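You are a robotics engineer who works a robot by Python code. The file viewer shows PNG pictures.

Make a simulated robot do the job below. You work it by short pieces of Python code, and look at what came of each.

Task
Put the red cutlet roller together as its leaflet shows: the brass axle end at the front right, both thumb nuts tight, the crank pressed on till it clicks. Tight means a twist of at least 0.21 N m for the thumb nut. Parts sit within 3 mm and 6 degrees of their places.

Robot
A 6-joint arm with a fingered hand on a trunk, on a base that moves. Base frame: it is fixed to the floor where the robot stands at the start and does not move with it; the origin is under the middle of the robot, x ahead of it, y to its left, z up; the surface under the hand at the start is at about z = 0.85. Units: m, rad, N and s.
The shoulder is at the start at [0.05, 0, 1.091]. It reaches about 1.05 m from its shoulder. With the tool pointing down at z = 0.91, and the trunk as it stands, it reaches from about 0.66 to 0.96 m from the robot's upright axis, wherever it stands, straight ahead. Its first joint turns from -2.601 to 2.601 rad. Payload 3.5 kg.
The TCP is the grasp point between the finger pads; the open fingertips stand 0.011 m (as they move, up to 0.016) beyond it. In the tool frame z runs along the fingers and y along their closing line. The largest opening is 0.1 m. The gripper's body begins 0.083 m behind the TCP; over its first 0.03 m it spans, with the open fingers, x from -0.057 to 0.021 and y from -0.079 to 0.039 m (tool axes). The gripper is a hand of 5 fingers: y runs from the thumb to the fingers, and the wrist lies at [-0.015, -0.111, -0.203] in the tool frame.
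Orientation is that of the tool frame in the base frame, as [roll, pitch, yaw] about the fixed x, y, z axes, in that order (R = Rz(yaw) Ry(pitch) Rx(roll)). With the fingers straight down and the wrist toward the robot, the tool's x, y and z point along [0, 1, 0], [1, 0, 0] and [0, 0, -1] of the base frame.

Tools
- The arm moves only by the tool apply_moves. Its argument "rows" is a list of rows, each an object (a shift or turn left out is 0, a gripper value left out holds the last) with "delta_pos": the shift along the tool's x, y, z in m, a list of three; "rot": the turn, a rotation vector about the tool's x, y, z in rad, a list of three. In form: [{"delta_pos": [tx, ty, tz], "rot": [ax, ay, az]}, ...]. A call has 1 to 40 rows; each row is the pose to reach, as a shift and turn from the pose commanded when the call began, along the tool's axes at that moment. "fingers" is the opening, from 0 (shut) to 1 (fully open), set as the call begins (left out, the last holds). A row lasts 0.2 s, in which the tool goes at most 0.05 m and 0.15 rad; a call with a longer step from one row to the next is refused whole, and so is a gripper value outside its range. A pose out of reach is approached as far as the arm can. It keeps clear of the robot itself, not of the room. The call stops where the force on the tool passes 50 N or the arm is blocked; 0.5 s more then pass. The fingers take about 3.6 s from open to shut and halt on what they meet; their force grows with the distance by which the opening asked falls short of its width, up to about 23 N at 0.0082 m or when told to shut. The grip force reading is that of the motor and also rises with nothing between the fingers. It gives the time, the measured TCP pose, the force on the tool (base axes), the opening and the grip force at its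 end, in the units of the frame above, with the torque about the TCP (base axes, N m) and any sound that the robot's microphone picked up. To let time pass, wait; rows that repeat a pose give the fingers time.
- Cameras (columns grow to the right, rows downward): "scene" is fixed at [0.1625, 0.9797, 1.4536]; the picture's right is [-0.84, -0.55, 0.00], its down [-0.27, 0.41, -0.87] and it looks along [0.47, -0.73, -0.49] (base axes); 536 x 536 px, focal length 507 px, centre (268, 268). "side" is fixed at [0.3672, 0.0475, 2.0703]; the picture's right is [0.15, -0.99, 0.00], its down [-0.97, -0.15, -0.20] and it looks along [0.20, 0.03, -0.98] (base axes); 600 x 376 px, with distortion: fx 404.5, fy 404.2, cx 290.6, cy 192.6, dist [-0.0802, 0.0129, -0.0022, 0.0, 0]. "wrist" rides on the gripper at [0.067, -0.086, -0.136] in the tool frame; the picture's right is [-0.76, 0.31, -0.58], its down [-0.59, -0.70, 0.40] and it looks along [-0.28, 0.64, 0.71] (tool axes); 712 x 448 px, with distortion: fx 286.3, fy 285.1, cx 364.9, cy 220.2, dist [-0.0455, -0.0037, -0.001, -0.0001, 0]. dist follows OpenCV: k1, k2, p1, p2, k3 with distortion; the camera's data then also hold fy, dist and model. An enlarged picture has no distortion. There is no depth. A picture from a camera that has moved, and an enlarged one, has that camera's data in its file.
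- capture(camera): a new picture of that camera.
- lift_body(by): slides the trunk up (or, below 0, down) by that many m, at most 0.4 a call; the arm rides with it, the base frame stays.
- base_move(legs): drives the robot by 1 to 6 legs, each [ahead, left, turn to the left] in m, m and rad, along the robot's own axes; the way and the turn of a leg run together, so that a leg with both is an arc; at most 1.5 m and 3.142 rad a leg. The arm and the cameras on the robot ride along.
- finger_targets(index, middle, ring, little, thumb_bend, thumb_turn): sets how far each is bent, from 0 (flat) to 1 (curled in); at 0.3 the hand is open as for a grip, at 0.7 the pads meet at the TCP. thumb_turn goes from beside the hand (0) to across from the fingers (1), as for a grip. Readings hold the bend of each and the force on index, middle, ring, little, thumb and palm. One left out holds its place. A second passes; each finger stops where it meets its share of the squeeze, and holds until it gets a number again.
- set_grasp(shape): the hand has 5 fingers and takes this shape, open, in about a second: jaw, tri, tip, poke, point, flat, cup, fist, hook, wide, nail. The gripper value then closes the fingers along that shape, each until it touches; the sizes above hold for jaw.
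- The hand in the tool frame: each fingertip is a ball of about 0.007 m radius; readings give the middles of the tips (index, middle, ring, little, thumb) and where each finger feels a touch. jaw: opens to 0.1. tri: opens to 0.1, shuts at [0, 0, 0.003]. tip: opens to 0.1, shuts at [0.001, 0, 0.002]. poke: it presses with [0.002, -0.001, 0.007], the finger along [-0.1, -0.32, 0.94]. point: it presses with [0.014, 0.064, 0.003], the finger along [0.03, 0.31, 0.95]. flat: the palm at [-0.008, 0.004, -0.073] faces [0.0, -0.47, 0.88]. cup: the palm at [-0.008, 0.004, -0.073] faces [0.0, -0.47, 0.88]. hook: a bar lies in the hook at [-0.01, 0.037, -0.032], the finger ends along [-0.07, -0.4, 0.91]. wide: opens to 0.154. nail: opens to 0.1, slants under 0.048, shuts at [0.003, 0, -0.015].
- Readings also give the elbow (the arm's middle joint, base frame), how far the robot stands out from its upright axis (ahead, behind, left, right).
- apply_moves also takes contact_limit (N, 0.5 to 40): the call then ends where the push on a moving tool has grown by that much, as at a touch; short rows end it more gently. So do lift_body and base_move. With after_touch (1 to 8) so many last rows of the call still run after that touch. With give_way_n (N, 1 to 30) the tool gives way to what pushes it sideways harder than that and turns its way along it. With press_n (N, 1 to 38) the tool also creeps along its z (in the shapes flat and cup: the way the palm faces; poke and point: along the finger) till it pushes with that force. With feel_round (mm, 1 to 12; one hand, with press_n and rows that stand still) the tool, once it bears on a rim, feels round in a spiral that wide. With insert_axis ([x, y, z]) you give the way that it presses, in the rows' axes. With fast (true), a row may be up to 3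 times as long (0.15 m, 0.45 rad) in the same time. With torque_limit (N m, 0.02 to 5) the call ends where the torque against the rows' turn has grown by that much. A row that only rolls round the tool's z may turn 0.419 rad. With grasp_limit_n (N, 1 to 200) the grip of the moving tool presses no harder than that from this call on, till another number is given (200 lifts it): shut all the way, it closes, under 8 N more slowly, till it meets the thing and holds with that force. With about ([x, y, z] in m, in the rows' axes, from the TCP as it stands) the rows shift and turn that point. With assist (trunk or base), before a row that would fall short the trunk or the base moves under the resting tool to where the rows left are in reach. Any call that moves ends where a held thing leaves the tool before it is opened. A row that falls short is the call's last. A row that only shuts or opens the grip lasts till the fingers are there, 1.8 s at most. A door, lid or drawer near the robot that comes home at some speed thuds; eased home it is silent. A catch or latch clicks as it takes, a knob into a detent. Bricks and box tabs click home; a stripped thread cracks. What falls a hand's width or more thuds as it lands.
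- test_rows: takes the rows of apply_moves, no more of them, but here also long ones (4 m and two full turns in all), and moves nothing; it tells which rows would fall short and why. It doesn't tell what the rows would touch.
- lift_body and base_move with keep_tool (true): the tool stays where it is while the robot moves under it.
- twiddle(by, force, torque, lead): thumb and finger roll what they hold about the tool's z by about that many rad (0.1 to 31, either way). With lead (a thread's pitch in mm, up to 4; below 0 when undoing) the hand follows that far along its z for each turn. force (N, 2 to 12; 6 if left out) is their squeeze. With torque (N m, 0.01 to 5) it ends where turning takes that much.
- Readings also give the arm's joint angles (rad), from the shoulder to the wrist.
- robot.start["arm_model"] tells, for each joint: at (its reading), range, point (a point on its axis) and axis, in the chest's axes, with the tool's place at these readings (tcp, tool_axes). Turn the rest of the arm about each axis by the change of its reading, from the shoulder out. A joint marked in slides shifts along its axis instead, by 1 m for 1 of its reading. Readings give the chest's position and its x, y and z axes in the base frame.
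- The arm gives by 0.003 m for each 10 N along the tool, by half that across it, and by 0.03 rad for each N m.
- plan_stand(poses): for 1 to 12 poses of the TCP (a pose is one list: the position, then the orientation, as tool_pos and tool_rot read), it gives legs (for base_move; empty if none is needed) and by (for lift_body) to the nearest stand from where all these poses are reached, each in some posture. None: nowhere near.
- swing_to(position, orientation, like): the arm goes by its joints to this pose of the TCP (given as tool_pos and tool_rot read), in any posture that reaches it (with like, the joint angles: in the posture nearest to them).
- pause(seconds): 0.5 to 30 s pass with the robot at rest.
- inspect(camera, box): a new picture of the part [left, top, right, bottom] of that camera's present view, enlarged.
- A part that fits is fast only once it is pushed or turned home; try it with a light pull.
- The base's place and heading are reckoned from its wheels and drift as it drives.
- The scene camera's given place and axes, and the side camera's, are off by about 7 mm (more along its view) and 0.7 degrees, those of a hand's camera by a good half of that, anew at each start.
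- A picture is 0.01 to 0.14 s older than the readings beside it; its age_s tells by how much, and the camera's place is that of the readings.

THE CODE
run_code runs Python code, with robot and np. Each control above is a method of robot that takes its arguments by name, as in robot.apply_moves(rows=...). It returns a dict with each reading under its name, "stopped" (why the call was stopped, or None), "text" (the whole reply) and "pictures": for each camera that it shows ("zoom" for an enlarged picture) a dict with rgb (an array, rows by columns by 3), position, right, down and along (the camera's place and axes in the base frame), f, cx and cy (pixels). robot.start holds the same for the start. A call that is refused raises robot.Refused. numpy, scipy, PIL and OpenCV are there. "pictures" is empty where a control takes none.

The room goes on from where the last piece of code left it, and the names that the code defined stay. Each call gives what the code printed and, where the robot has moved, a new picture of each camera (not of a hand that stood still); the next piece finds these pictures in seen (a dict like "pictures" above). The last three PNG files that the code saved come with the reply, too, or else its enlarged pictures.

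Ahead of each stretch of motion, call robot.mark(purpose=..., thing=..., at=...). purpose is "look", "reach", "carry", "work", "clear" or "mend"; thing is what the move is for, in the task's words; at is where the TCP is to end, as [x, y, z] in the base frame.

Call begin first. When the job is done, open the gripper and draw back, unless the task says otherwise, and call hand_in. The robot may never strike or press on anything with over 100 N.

Request:
begin()

```text
The code runs in /workdir/runs/start0.
time_s: 0.0
tool_pos: [0.6145, -0.4501, 1.1318]
tool_rot: [3.141, 0.001, 1.571]
force: [0.0, 0.5, 0.0]
wrist_torque: [-0.02, -0.03, 0.02]
opening: 0.1
grasp_force: 0.0
shape: jaw
bend: [0.3, 0.3, 0.3, 0.3, 0.3, 0.98]
finger forces: [0.0, 0.0, 0.1, 0.0, 0.0, 0.1]
fingertips: [[0.0064, 0.0549, 0.0008], [-0.0105, 0.0572, 0.0048], [-0.0278, 0.057, -0.0004], [-0.0431, 0.053, -0.0217], [-0.0005, -0.0575, 0.0032]]
joint angles: [0.796, 1.93, 0.0, 0.215, 0.449, -1.457, -0.738]
elbow: [0.4368, -0.3954, 1.2988]
trunk travel left (down, up): [-0.586, 0.124]
robot x, y, heading: [0.0022, 0.0019, -0.001]
stands out: [0.686, 0.31, 0.31, 0.517]
chest position: [0.0002, -0.0001, 1.0915]
chest axes: [[1.0, 0.0, 0.0008], [0.0, 1.0, 0.0004], [-0.0008, -0.0004, 1.0]]
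at 0 s; pictures: scene, wrist, side
```

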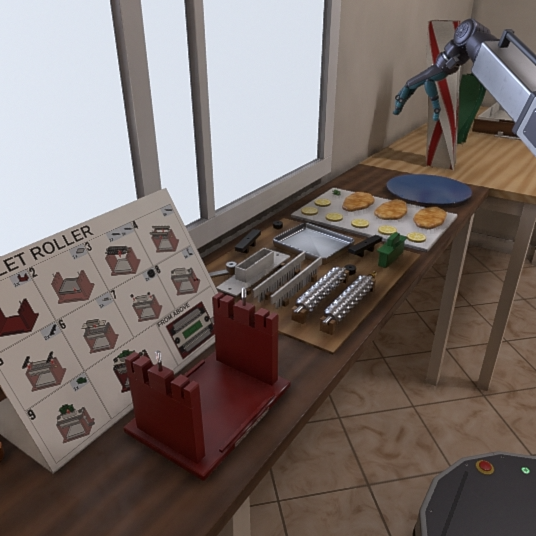

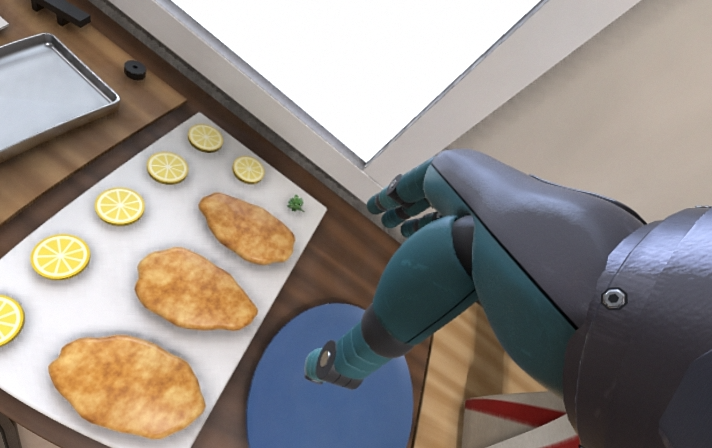

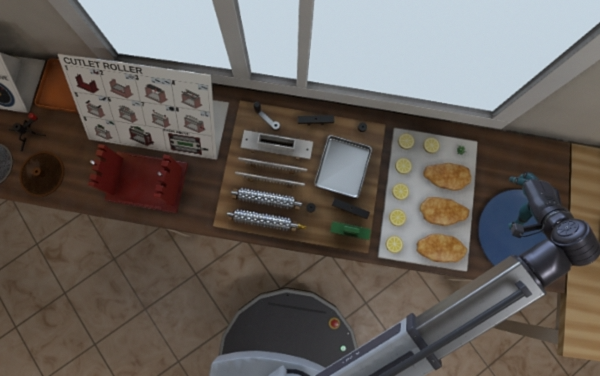

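```python
from PIL import Image
import cv2
def sv(p,name):
    Image.fromarray(p['rgb']).save(name)
r=robot.inspect(camera='scene',box=[0,180,240,480]);print(r['text']); print(r['pictures']['zoom']['rgb'].shape)
sv(r['pictures']['zoom'],'a.png')
r=robot.inspect(camera='side',box=[50,45,230,170]);print(r['text']); print(r['pictures']['zoom']['rgb'].shape)
sv(r['pictures']['zoom'],'b.png')
r=robot.inspect(camera='side',box=[210,90,390,260]);print(r['text']); print(r['pictures']['zoom']['rgb'].shape)
sv(r['pictures']['zoom'],'c.png')
print({k:(v if k!='rgb' else 0) for k,v in r['pictures']['zoom'].items()})
print(robot.start.keys()); print(robot.start['arm_model'])
```

```text
1.79 times; it has an f, cx and cy of its own
(536, 536, 3)
2.89 times; it has an f, cx and cy of its own
(377, 600, 3)
2.20 times; it has an f, cx and cy of its own
(377, 600, 3)
{'position': array([0.3672, 0.0475, 2.0703]), 'right': array([ 0.1517, -0.9884,  0.    ]), 'down': array([-0.9685, -0.1486, -0.1996]), 'along': array([ 0.1973,  0.0303, -0.9799]), 'f': 888.2, 'cx': 279.0, 'cy': 227.1, 'age_s': 0.095, 'rgb': 0}
dict_keys(['stopped', 'text', 'time_s', 'tool_pos', 'tool_rot', 'force', 'wrist_torque', 'opening', 'grasp_force', 'shape', 'bend', 'finger forces', 'fingertips', 'joint angles', 'elbow', 'trunk travel left (down, up)', 'robot x, y, heading', 'stands out', 'chest position', 'chest axes', 'pictures', 'arm_model'])
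{'at': [0.79622, 1.92981, 0.0, 0.21398, 0.44768, -1.457, -0.7388], 'range': [[-2.56563, 2.56563], [0.66323, 2.40855], [0.0, 0.0], [0.0, 0.33161], [-2.86234, 2.86234], [-2.00713, 2.00713], [-3.00197, 3.00197]], 'point': [[0.0508, 0.0003, -0.1297], [0.0509, 0.0004, 0.0003], [0.2867, -0.2405, 0.1266], [0.44, -0.397, 0.2088], [0.44, -0.397, 0.2088], [0.5055, -0.4639, 0.2439], [0.5446, -0.4639, 0.1919]], 'axis': [[-0.0008, -0.0004, -1.0], [-0.7147, -0.6994, 0.0008], [0.0, 0.0, 0.0], [0.6551, -0.669, 0.351], [0.6551, -0.669, 0.351], [-0.5382, -0.7394, -0.4046], [0.6011, -0.0003, -0.7991]], 'slides': [False, False, False, True, False, False, False], 'tcp': [0.6166, -0.4489, 0.0408], 'tool_axes': [[0.0, 1.0, -0.0003], [1.0, 0.0, -0.0008], [-0.0008, -0.0003, -1.0]]}
at 0 s; pictures: a.png, b.png, c.png
```

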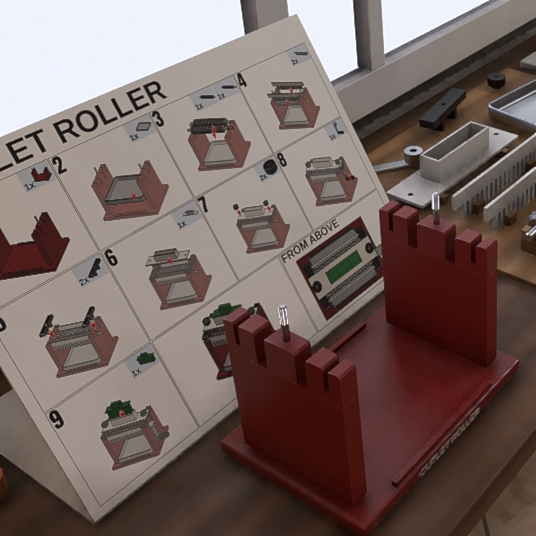

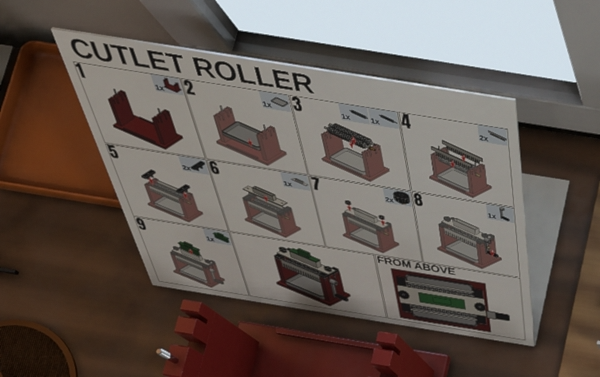

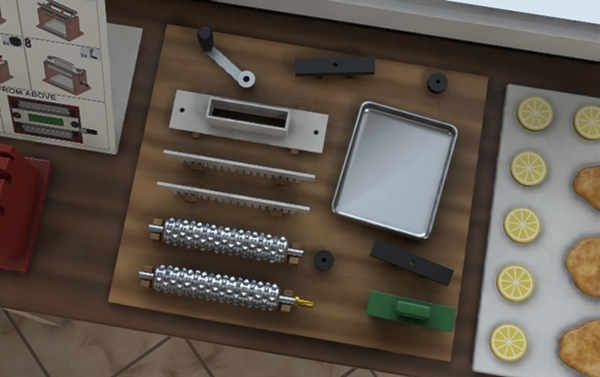

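```python
def zoom(cam,box):
    r=robot.inspect(camera=cam,box=box); return r['pictures']['zoom']
def zc(cam,cx,cy,k=6):
    W,H={'scene':(536,536),'side':(600,376),'wrist':(712,448)}[cam]
    w,h=W/k/2,H/k/2
    cx=min(max(cx,w),W-w); cy=min(max(cy,h),H-h)
    return zoom(cam,[cx-w,cy-h,cx+w,cy+h])
def mont(ps,name,cols=2,s=1):
    ims=[p['rgb'] if isinstance(p,dict) else p for p in ps]
    h=max(i.shape[0] for i in ims); w=max(i.shape[1] for i in ims)
    rows=(len(ims)+cols-1)//cols
    M=np.zeros((rows*h,cols*w,3),np.uint8)
    for k,i in enumerate(ims):
        M[(k//cols)*h:(k//cols)*h+i.shape[0],(k%cols)*w:(k%cols)*w+i.shape[1]]=i
    if s!=1: M=cv2.resize(M,None,fx=s,fy=s,interpolation=cv2.INTER_CUBIC)
    Image.fromarray(M).save(name)
mont([zc('scene',x,y) for x,y in [(30,310),(68,280),(118,255),(163,232)]],'a.png',s=1.3)
mont([zc('scene',x,y) for x,y in [(40,365),(95,330),(142,300),(185,275)]],'b.png',s=1.3)
mont([zc('scene',x,y) for x,y in [(68,415),(130,370),(190,325)]],'c.png',s=1.3)
```

```text
at 0 s; pictures: a.png, b.png, c.png
```

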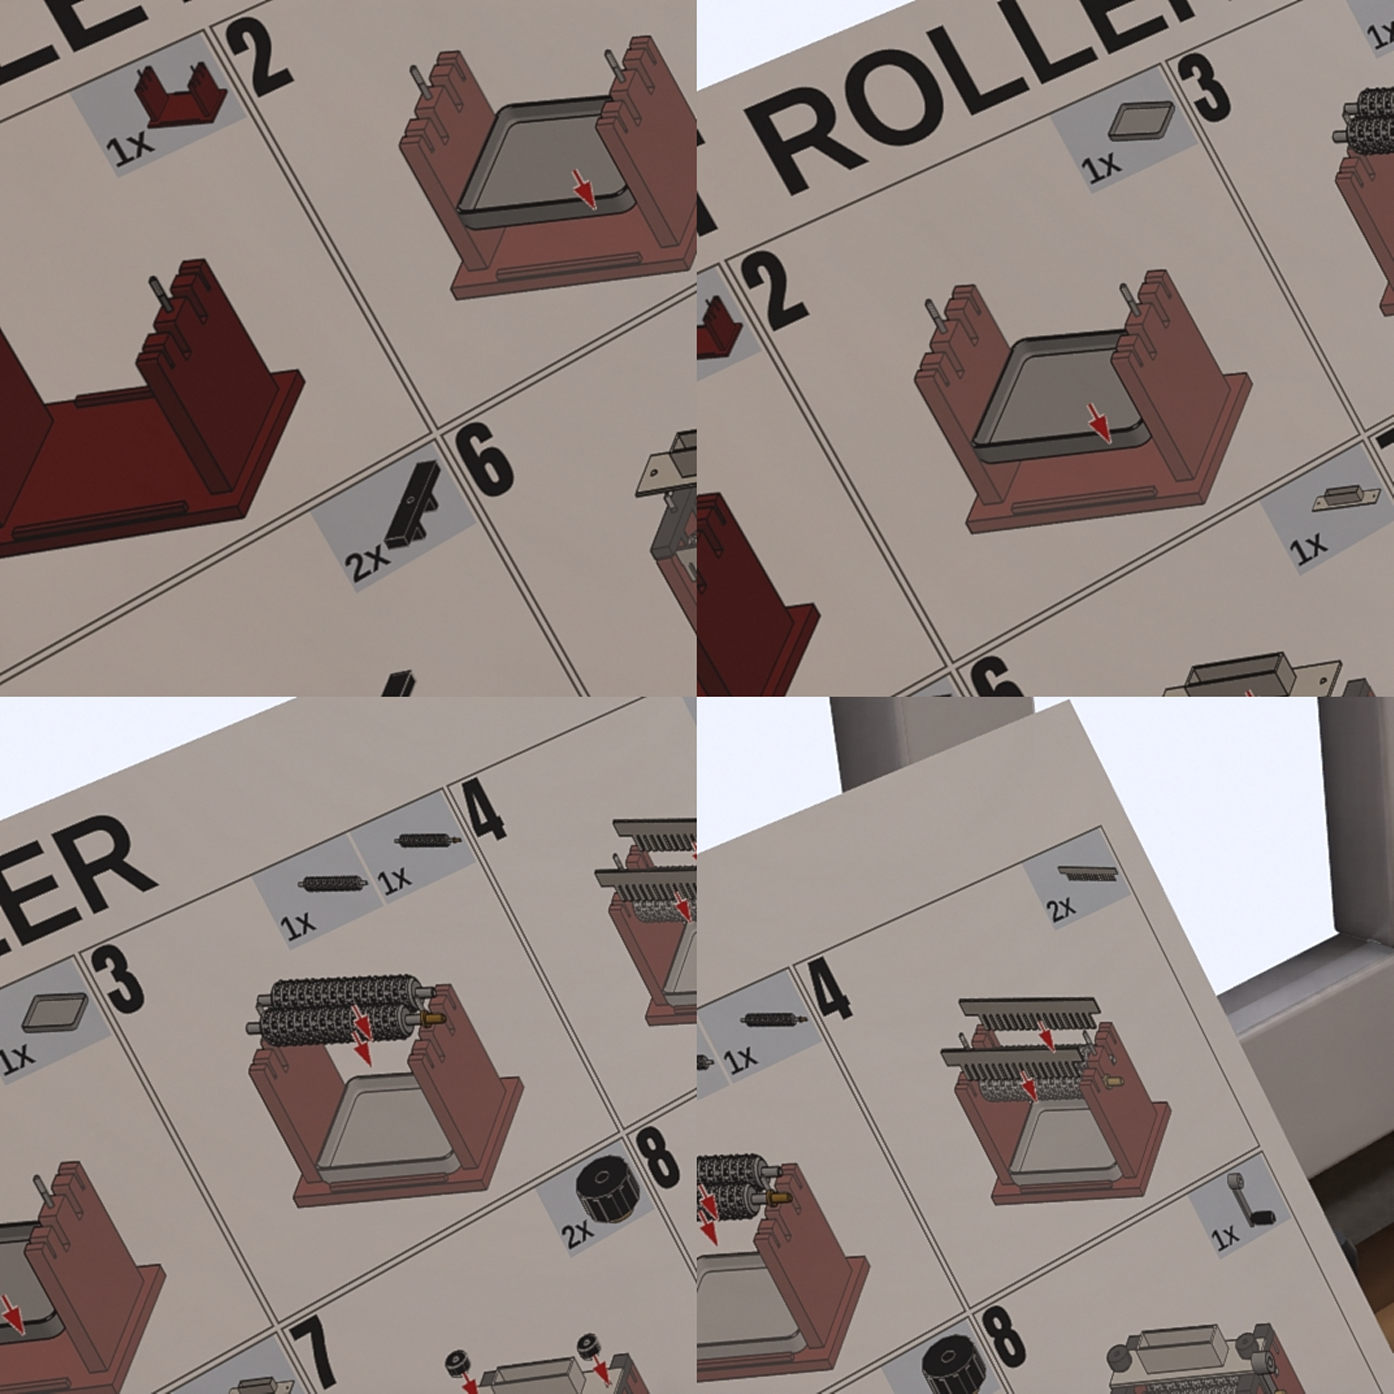

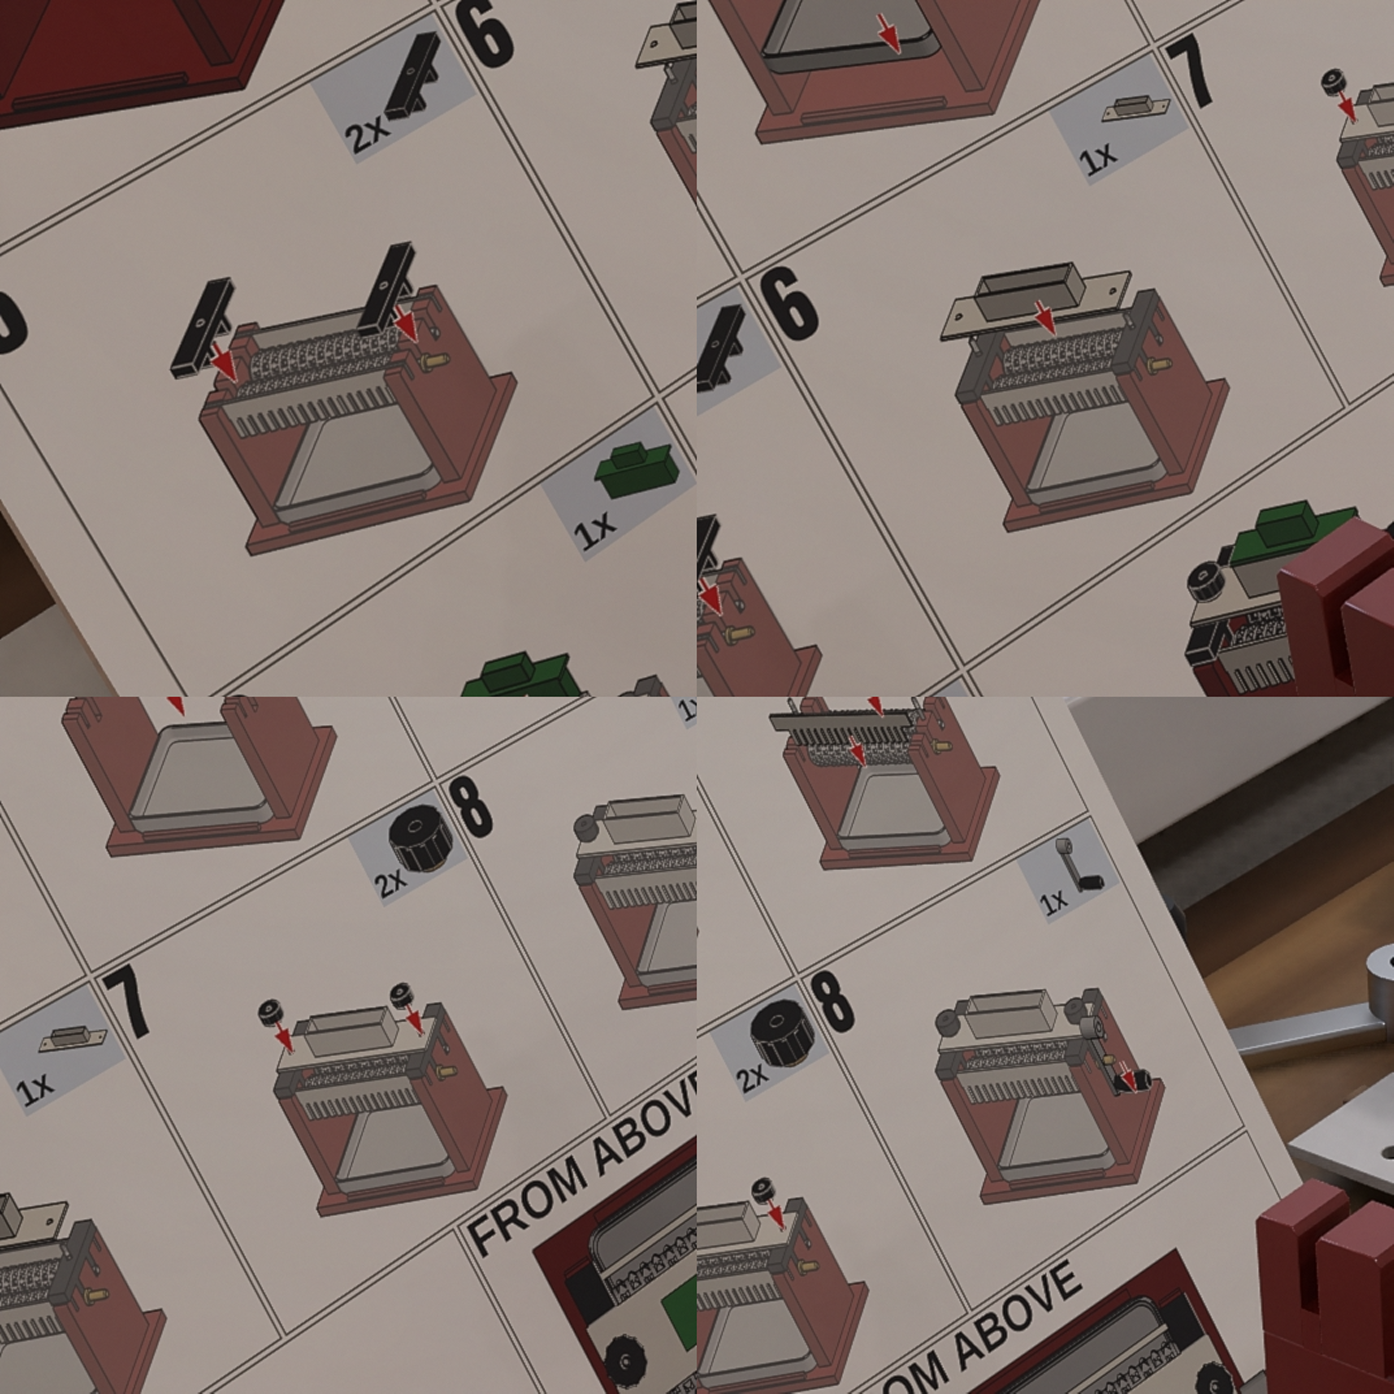

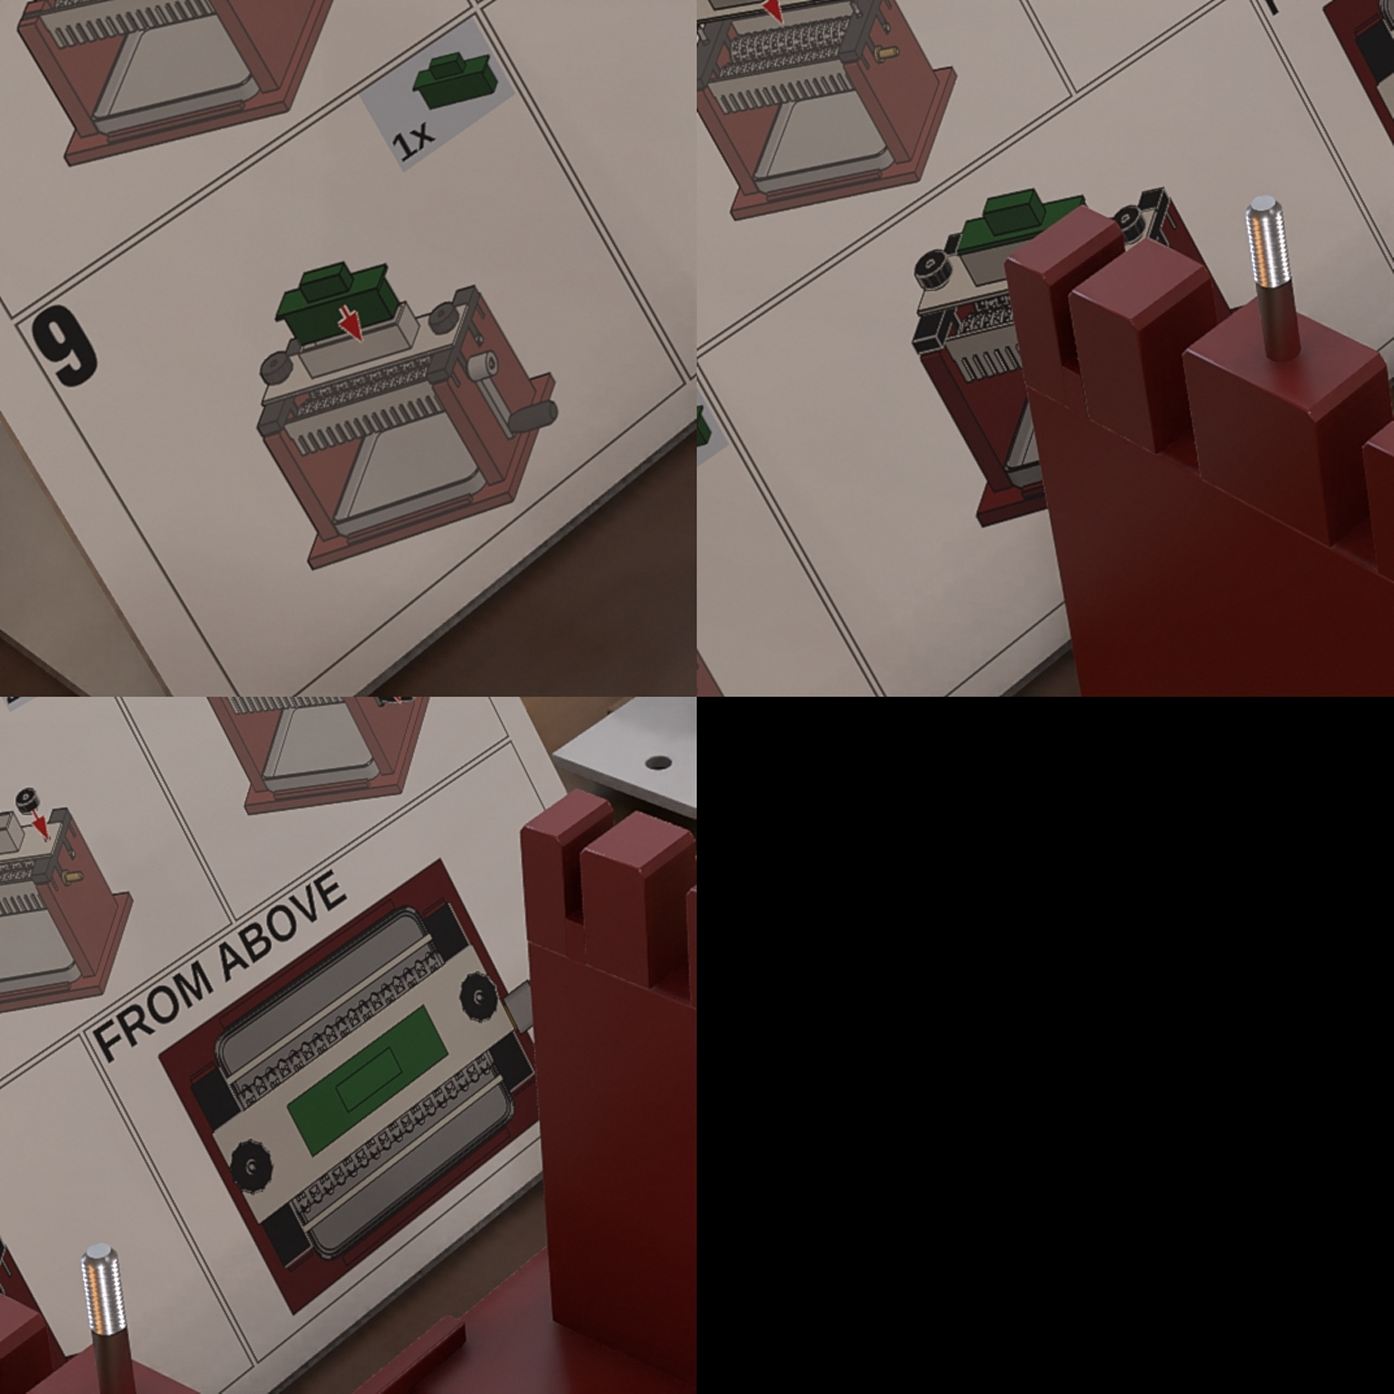

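```python
Z={}
Z['s_tray']=zc('side',345,165,5); Z['s_fr']=zc('side',137,180,5); Z['s_roll']=zc('side',268,208,6); Z['s_comb']=zc('side',275,160,6)
mont([Z[k] for k in ['s_tray','s_fr','s_roll','s_comb']],'a.png',s=1.5)
Z['s_crank']=zc('side',290,120,6); Z['s_push']=zc('side',340,218,6); Z['s_l1']=zc('side',175,130,6); Z['s_l2']=zc('side',120,125,6)
mont([Z[k] for k in ['s_crank','s_push','s_l1','s_l2']],'b.png',s=1.5)
for k,(x,y) in dict(c_crank=(235,262),c_tray=(312,240),c_comb=(285,280),c_roll=(335,300),c_push=(380,255),c_chute=(255,275)).items(): Z[k]=zc('scene',x,y,6)
mont([Z[k] for k in ['c_crank','c_tray','c_comb','c_roll','c_push','c_chute']],'c.png',cols=3,s=1.1)
```

```text
at 0 s; pictures: a.png, b.png, c.png
```

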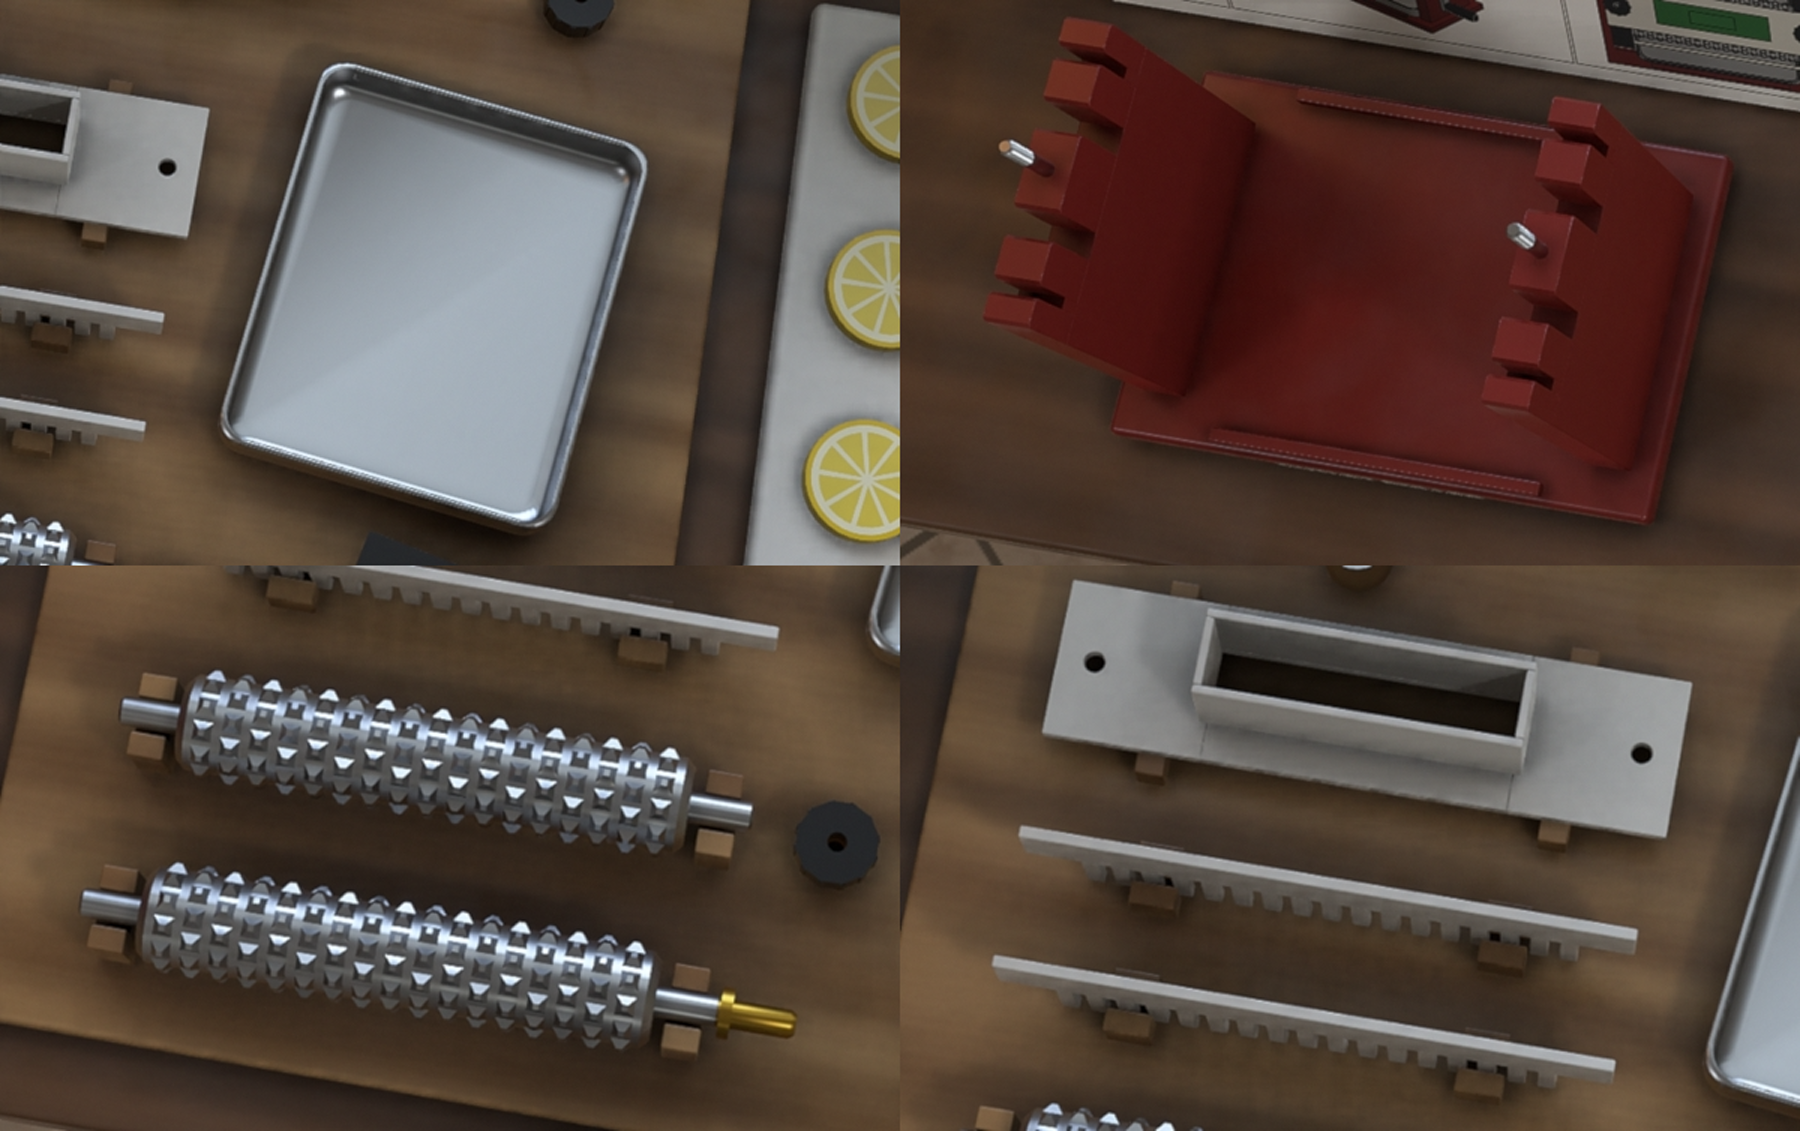

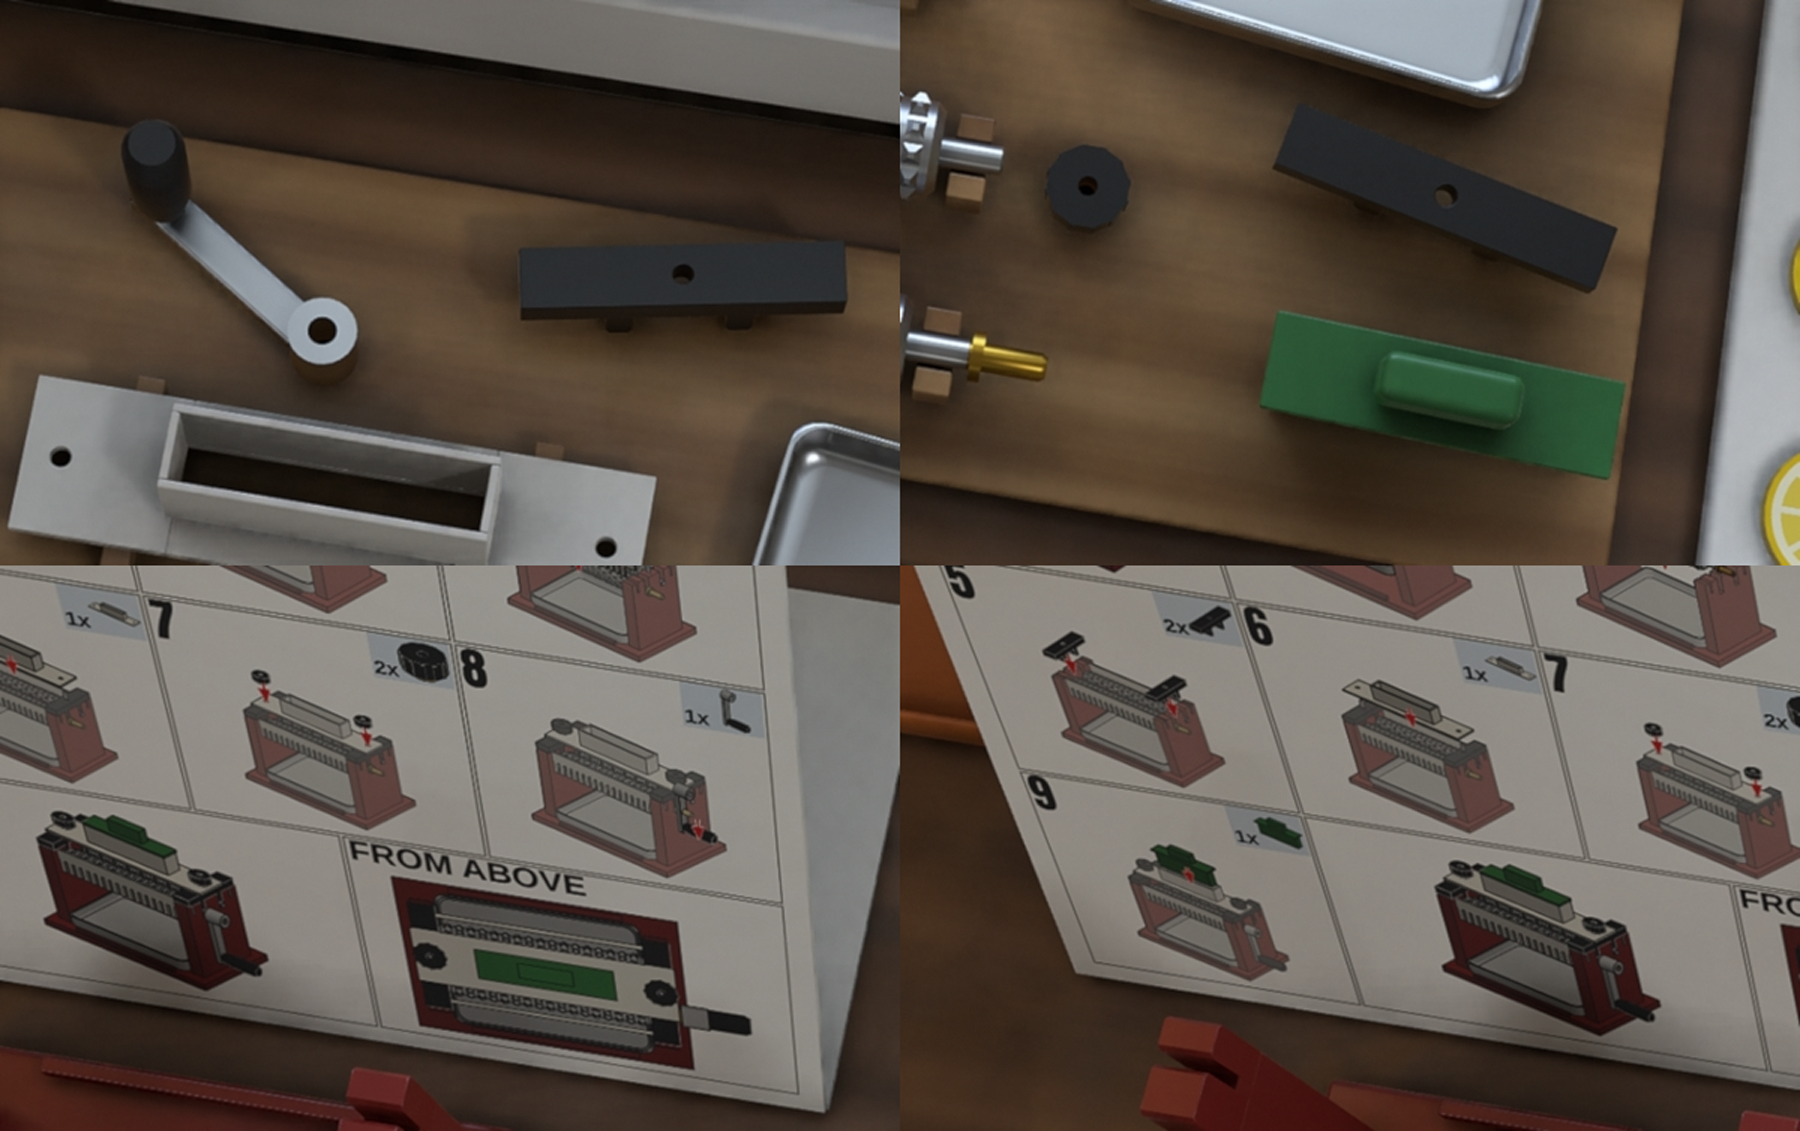

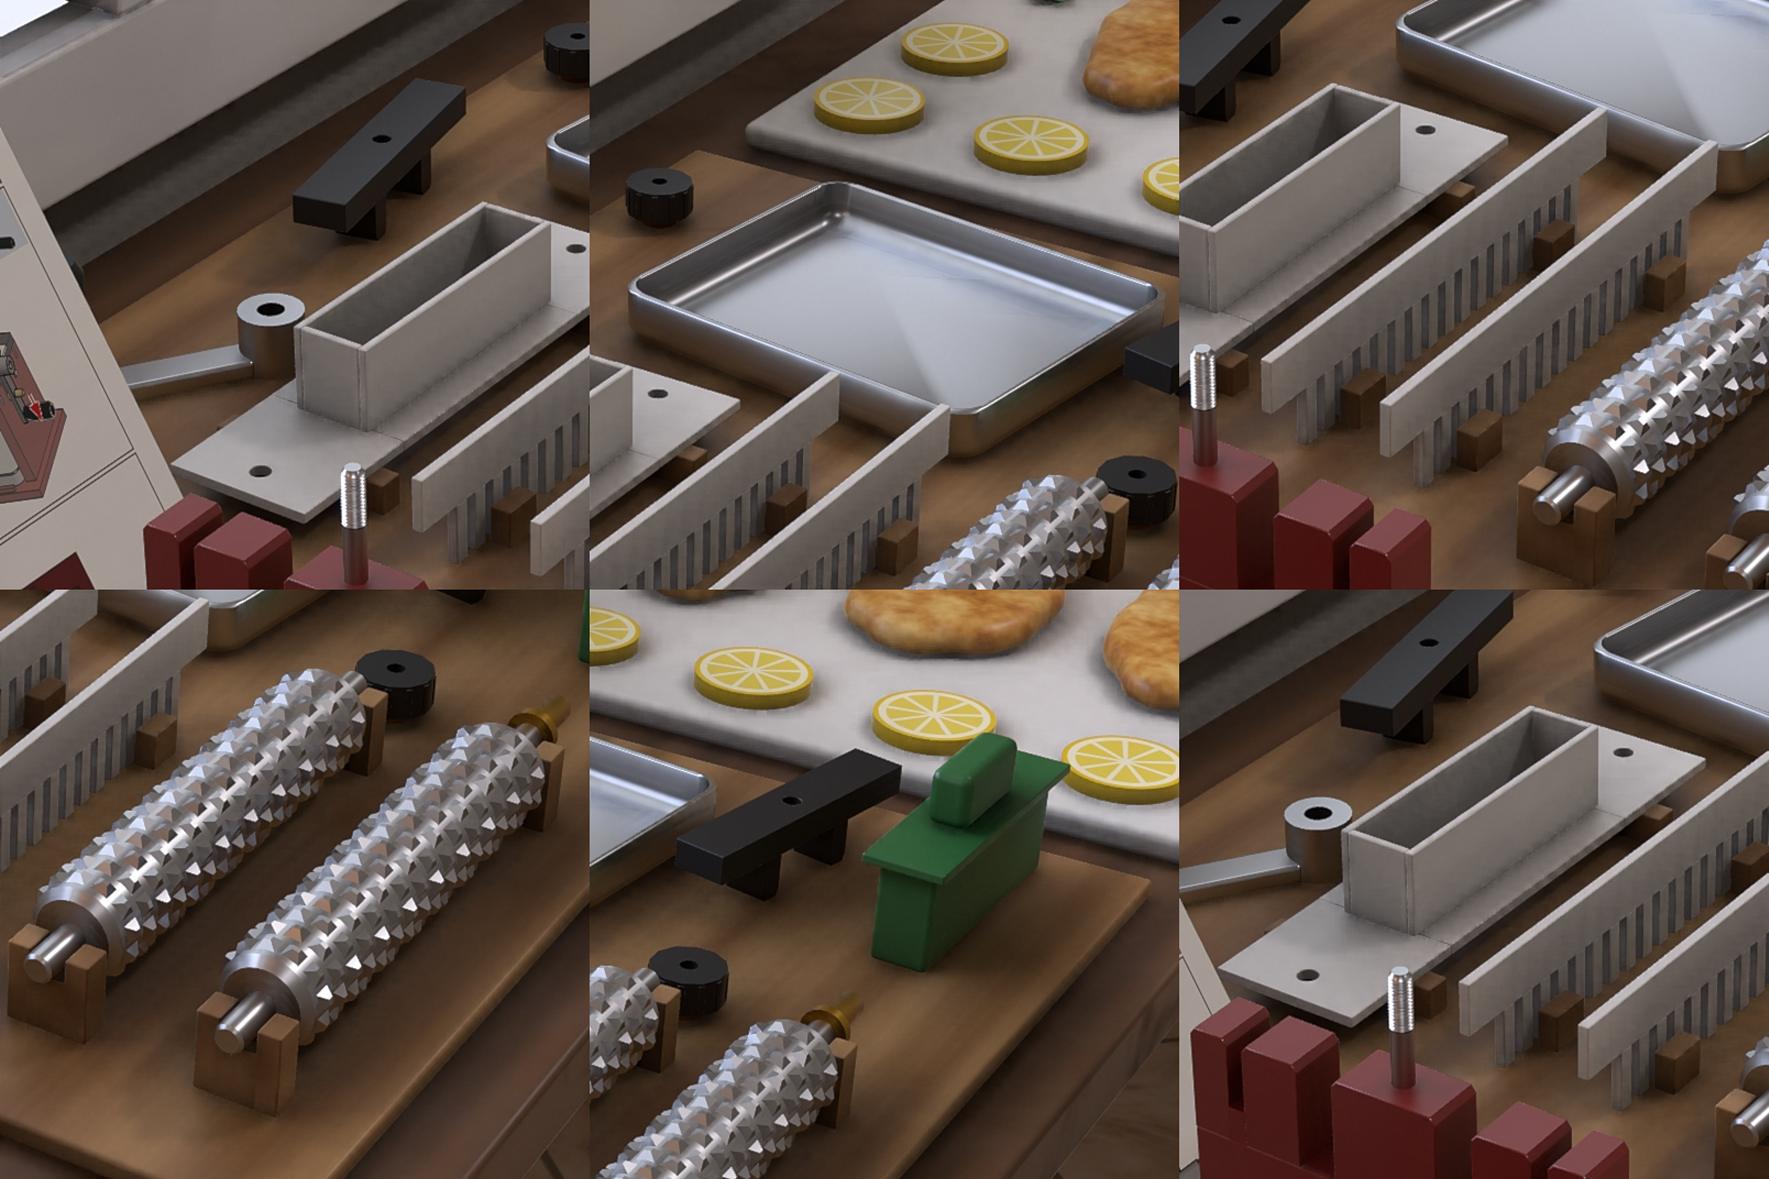

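```python
for k,(x,y) in dict(c_fL=(163,385),c_fR=(245,320),c_fB=(190,440),c_fF=(255,400)).items(): Z[k]=zc('scene',x,y,6)
mont([Z[k] for k in ['c_fL','c_fR','c_fB','c_fF']],'a.png',cols=2,s=1.5)
Z['s_fL']=zc('side',115,172,6);Z['s_fR']=zc('side',165,183,6);Z['s_nut']=zc('side',345,140,6);Z['s_hand']=zc('side',535,200,5)
mont([Z[k] for k in ['s_fL','s_fR','s_nut','s_hand']],'b.png',cols=2,s=1.5)
Z['c_hand']=zc('scene',430,85,5);Z['c_hand2']=zc('scene',460,70,3)
mont([Z[k] for k in ['c_hand','c_hand2']],'c.png',cols=2,s=1.5)
for c in ['scene','side','wrist']: print({k:v for k,v in robot.start['pictures'][c].items() if k!='rgb'})
print({k:v for k,v in Z['c_fL'].items() if k!='rgb'})
```

```text
{'position': array([0.1625, 0.9797, 1.4536]), 'right': array([-0.8382, -0.5454,  0.    ]), 'down': array([-0.2686,  0.4128, -0.8703]), 'along': array([ 0.4747, -0.7295, -0.4925]), 'f': 506.7, 'cx': 268.0, 'cy': 268.0, 'age_s': 0.077}
{'position': array([0.3672, 0.0475, 2.0703]), 'right': array([ 0.1517, -0.9884,  0.    ]), 'down': array([-0.9685, -0.1486, -0.1996]), 'along': array([ 0.1973,  0.0303, -0.9799]), 'f': 404.5, 'cx': 290.6, 'cy': 192.6, 'fy': 404.2, 'dist': array([-0.0802,  0.0129, -0.0022,  0.    ,  0.    ]), 'model': 'radial', 'age_s': 0.095}
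{'position': array([ 0.5287, -0.3825,  1.2678]), 'right': array([ 0.3041, -0.7591,  0.5756]), 'down': array([-0.7026, -0.5867, -0.4025]), 'along': array([ 0.6432, -0.282 , -0.7118]), 'f': 286.3, 'cx': 364.9, 'cy': 220.2, 'fy': 285.1, 'dist': array([-0.0455, -0.0037, -0.001 , -0.0001,  0.    ]), 'model': 'radial', 'age_s': 0.082}
{'position': array([0.1625, 0.9797, 1.4536]), 'right': array([-0.8382, -0.5454,  0.    ]), 'down': array([-0.2686,  0.4128, -0.8703]), 'along': array([ 0.4747, -0.7295, -0.4925]), 'f': 3037.6, 'cx': 897.5, 'cy': -433.5, 'age_s': 0.077}
at 0 s; pictures: a.png, b.png, c.png
```

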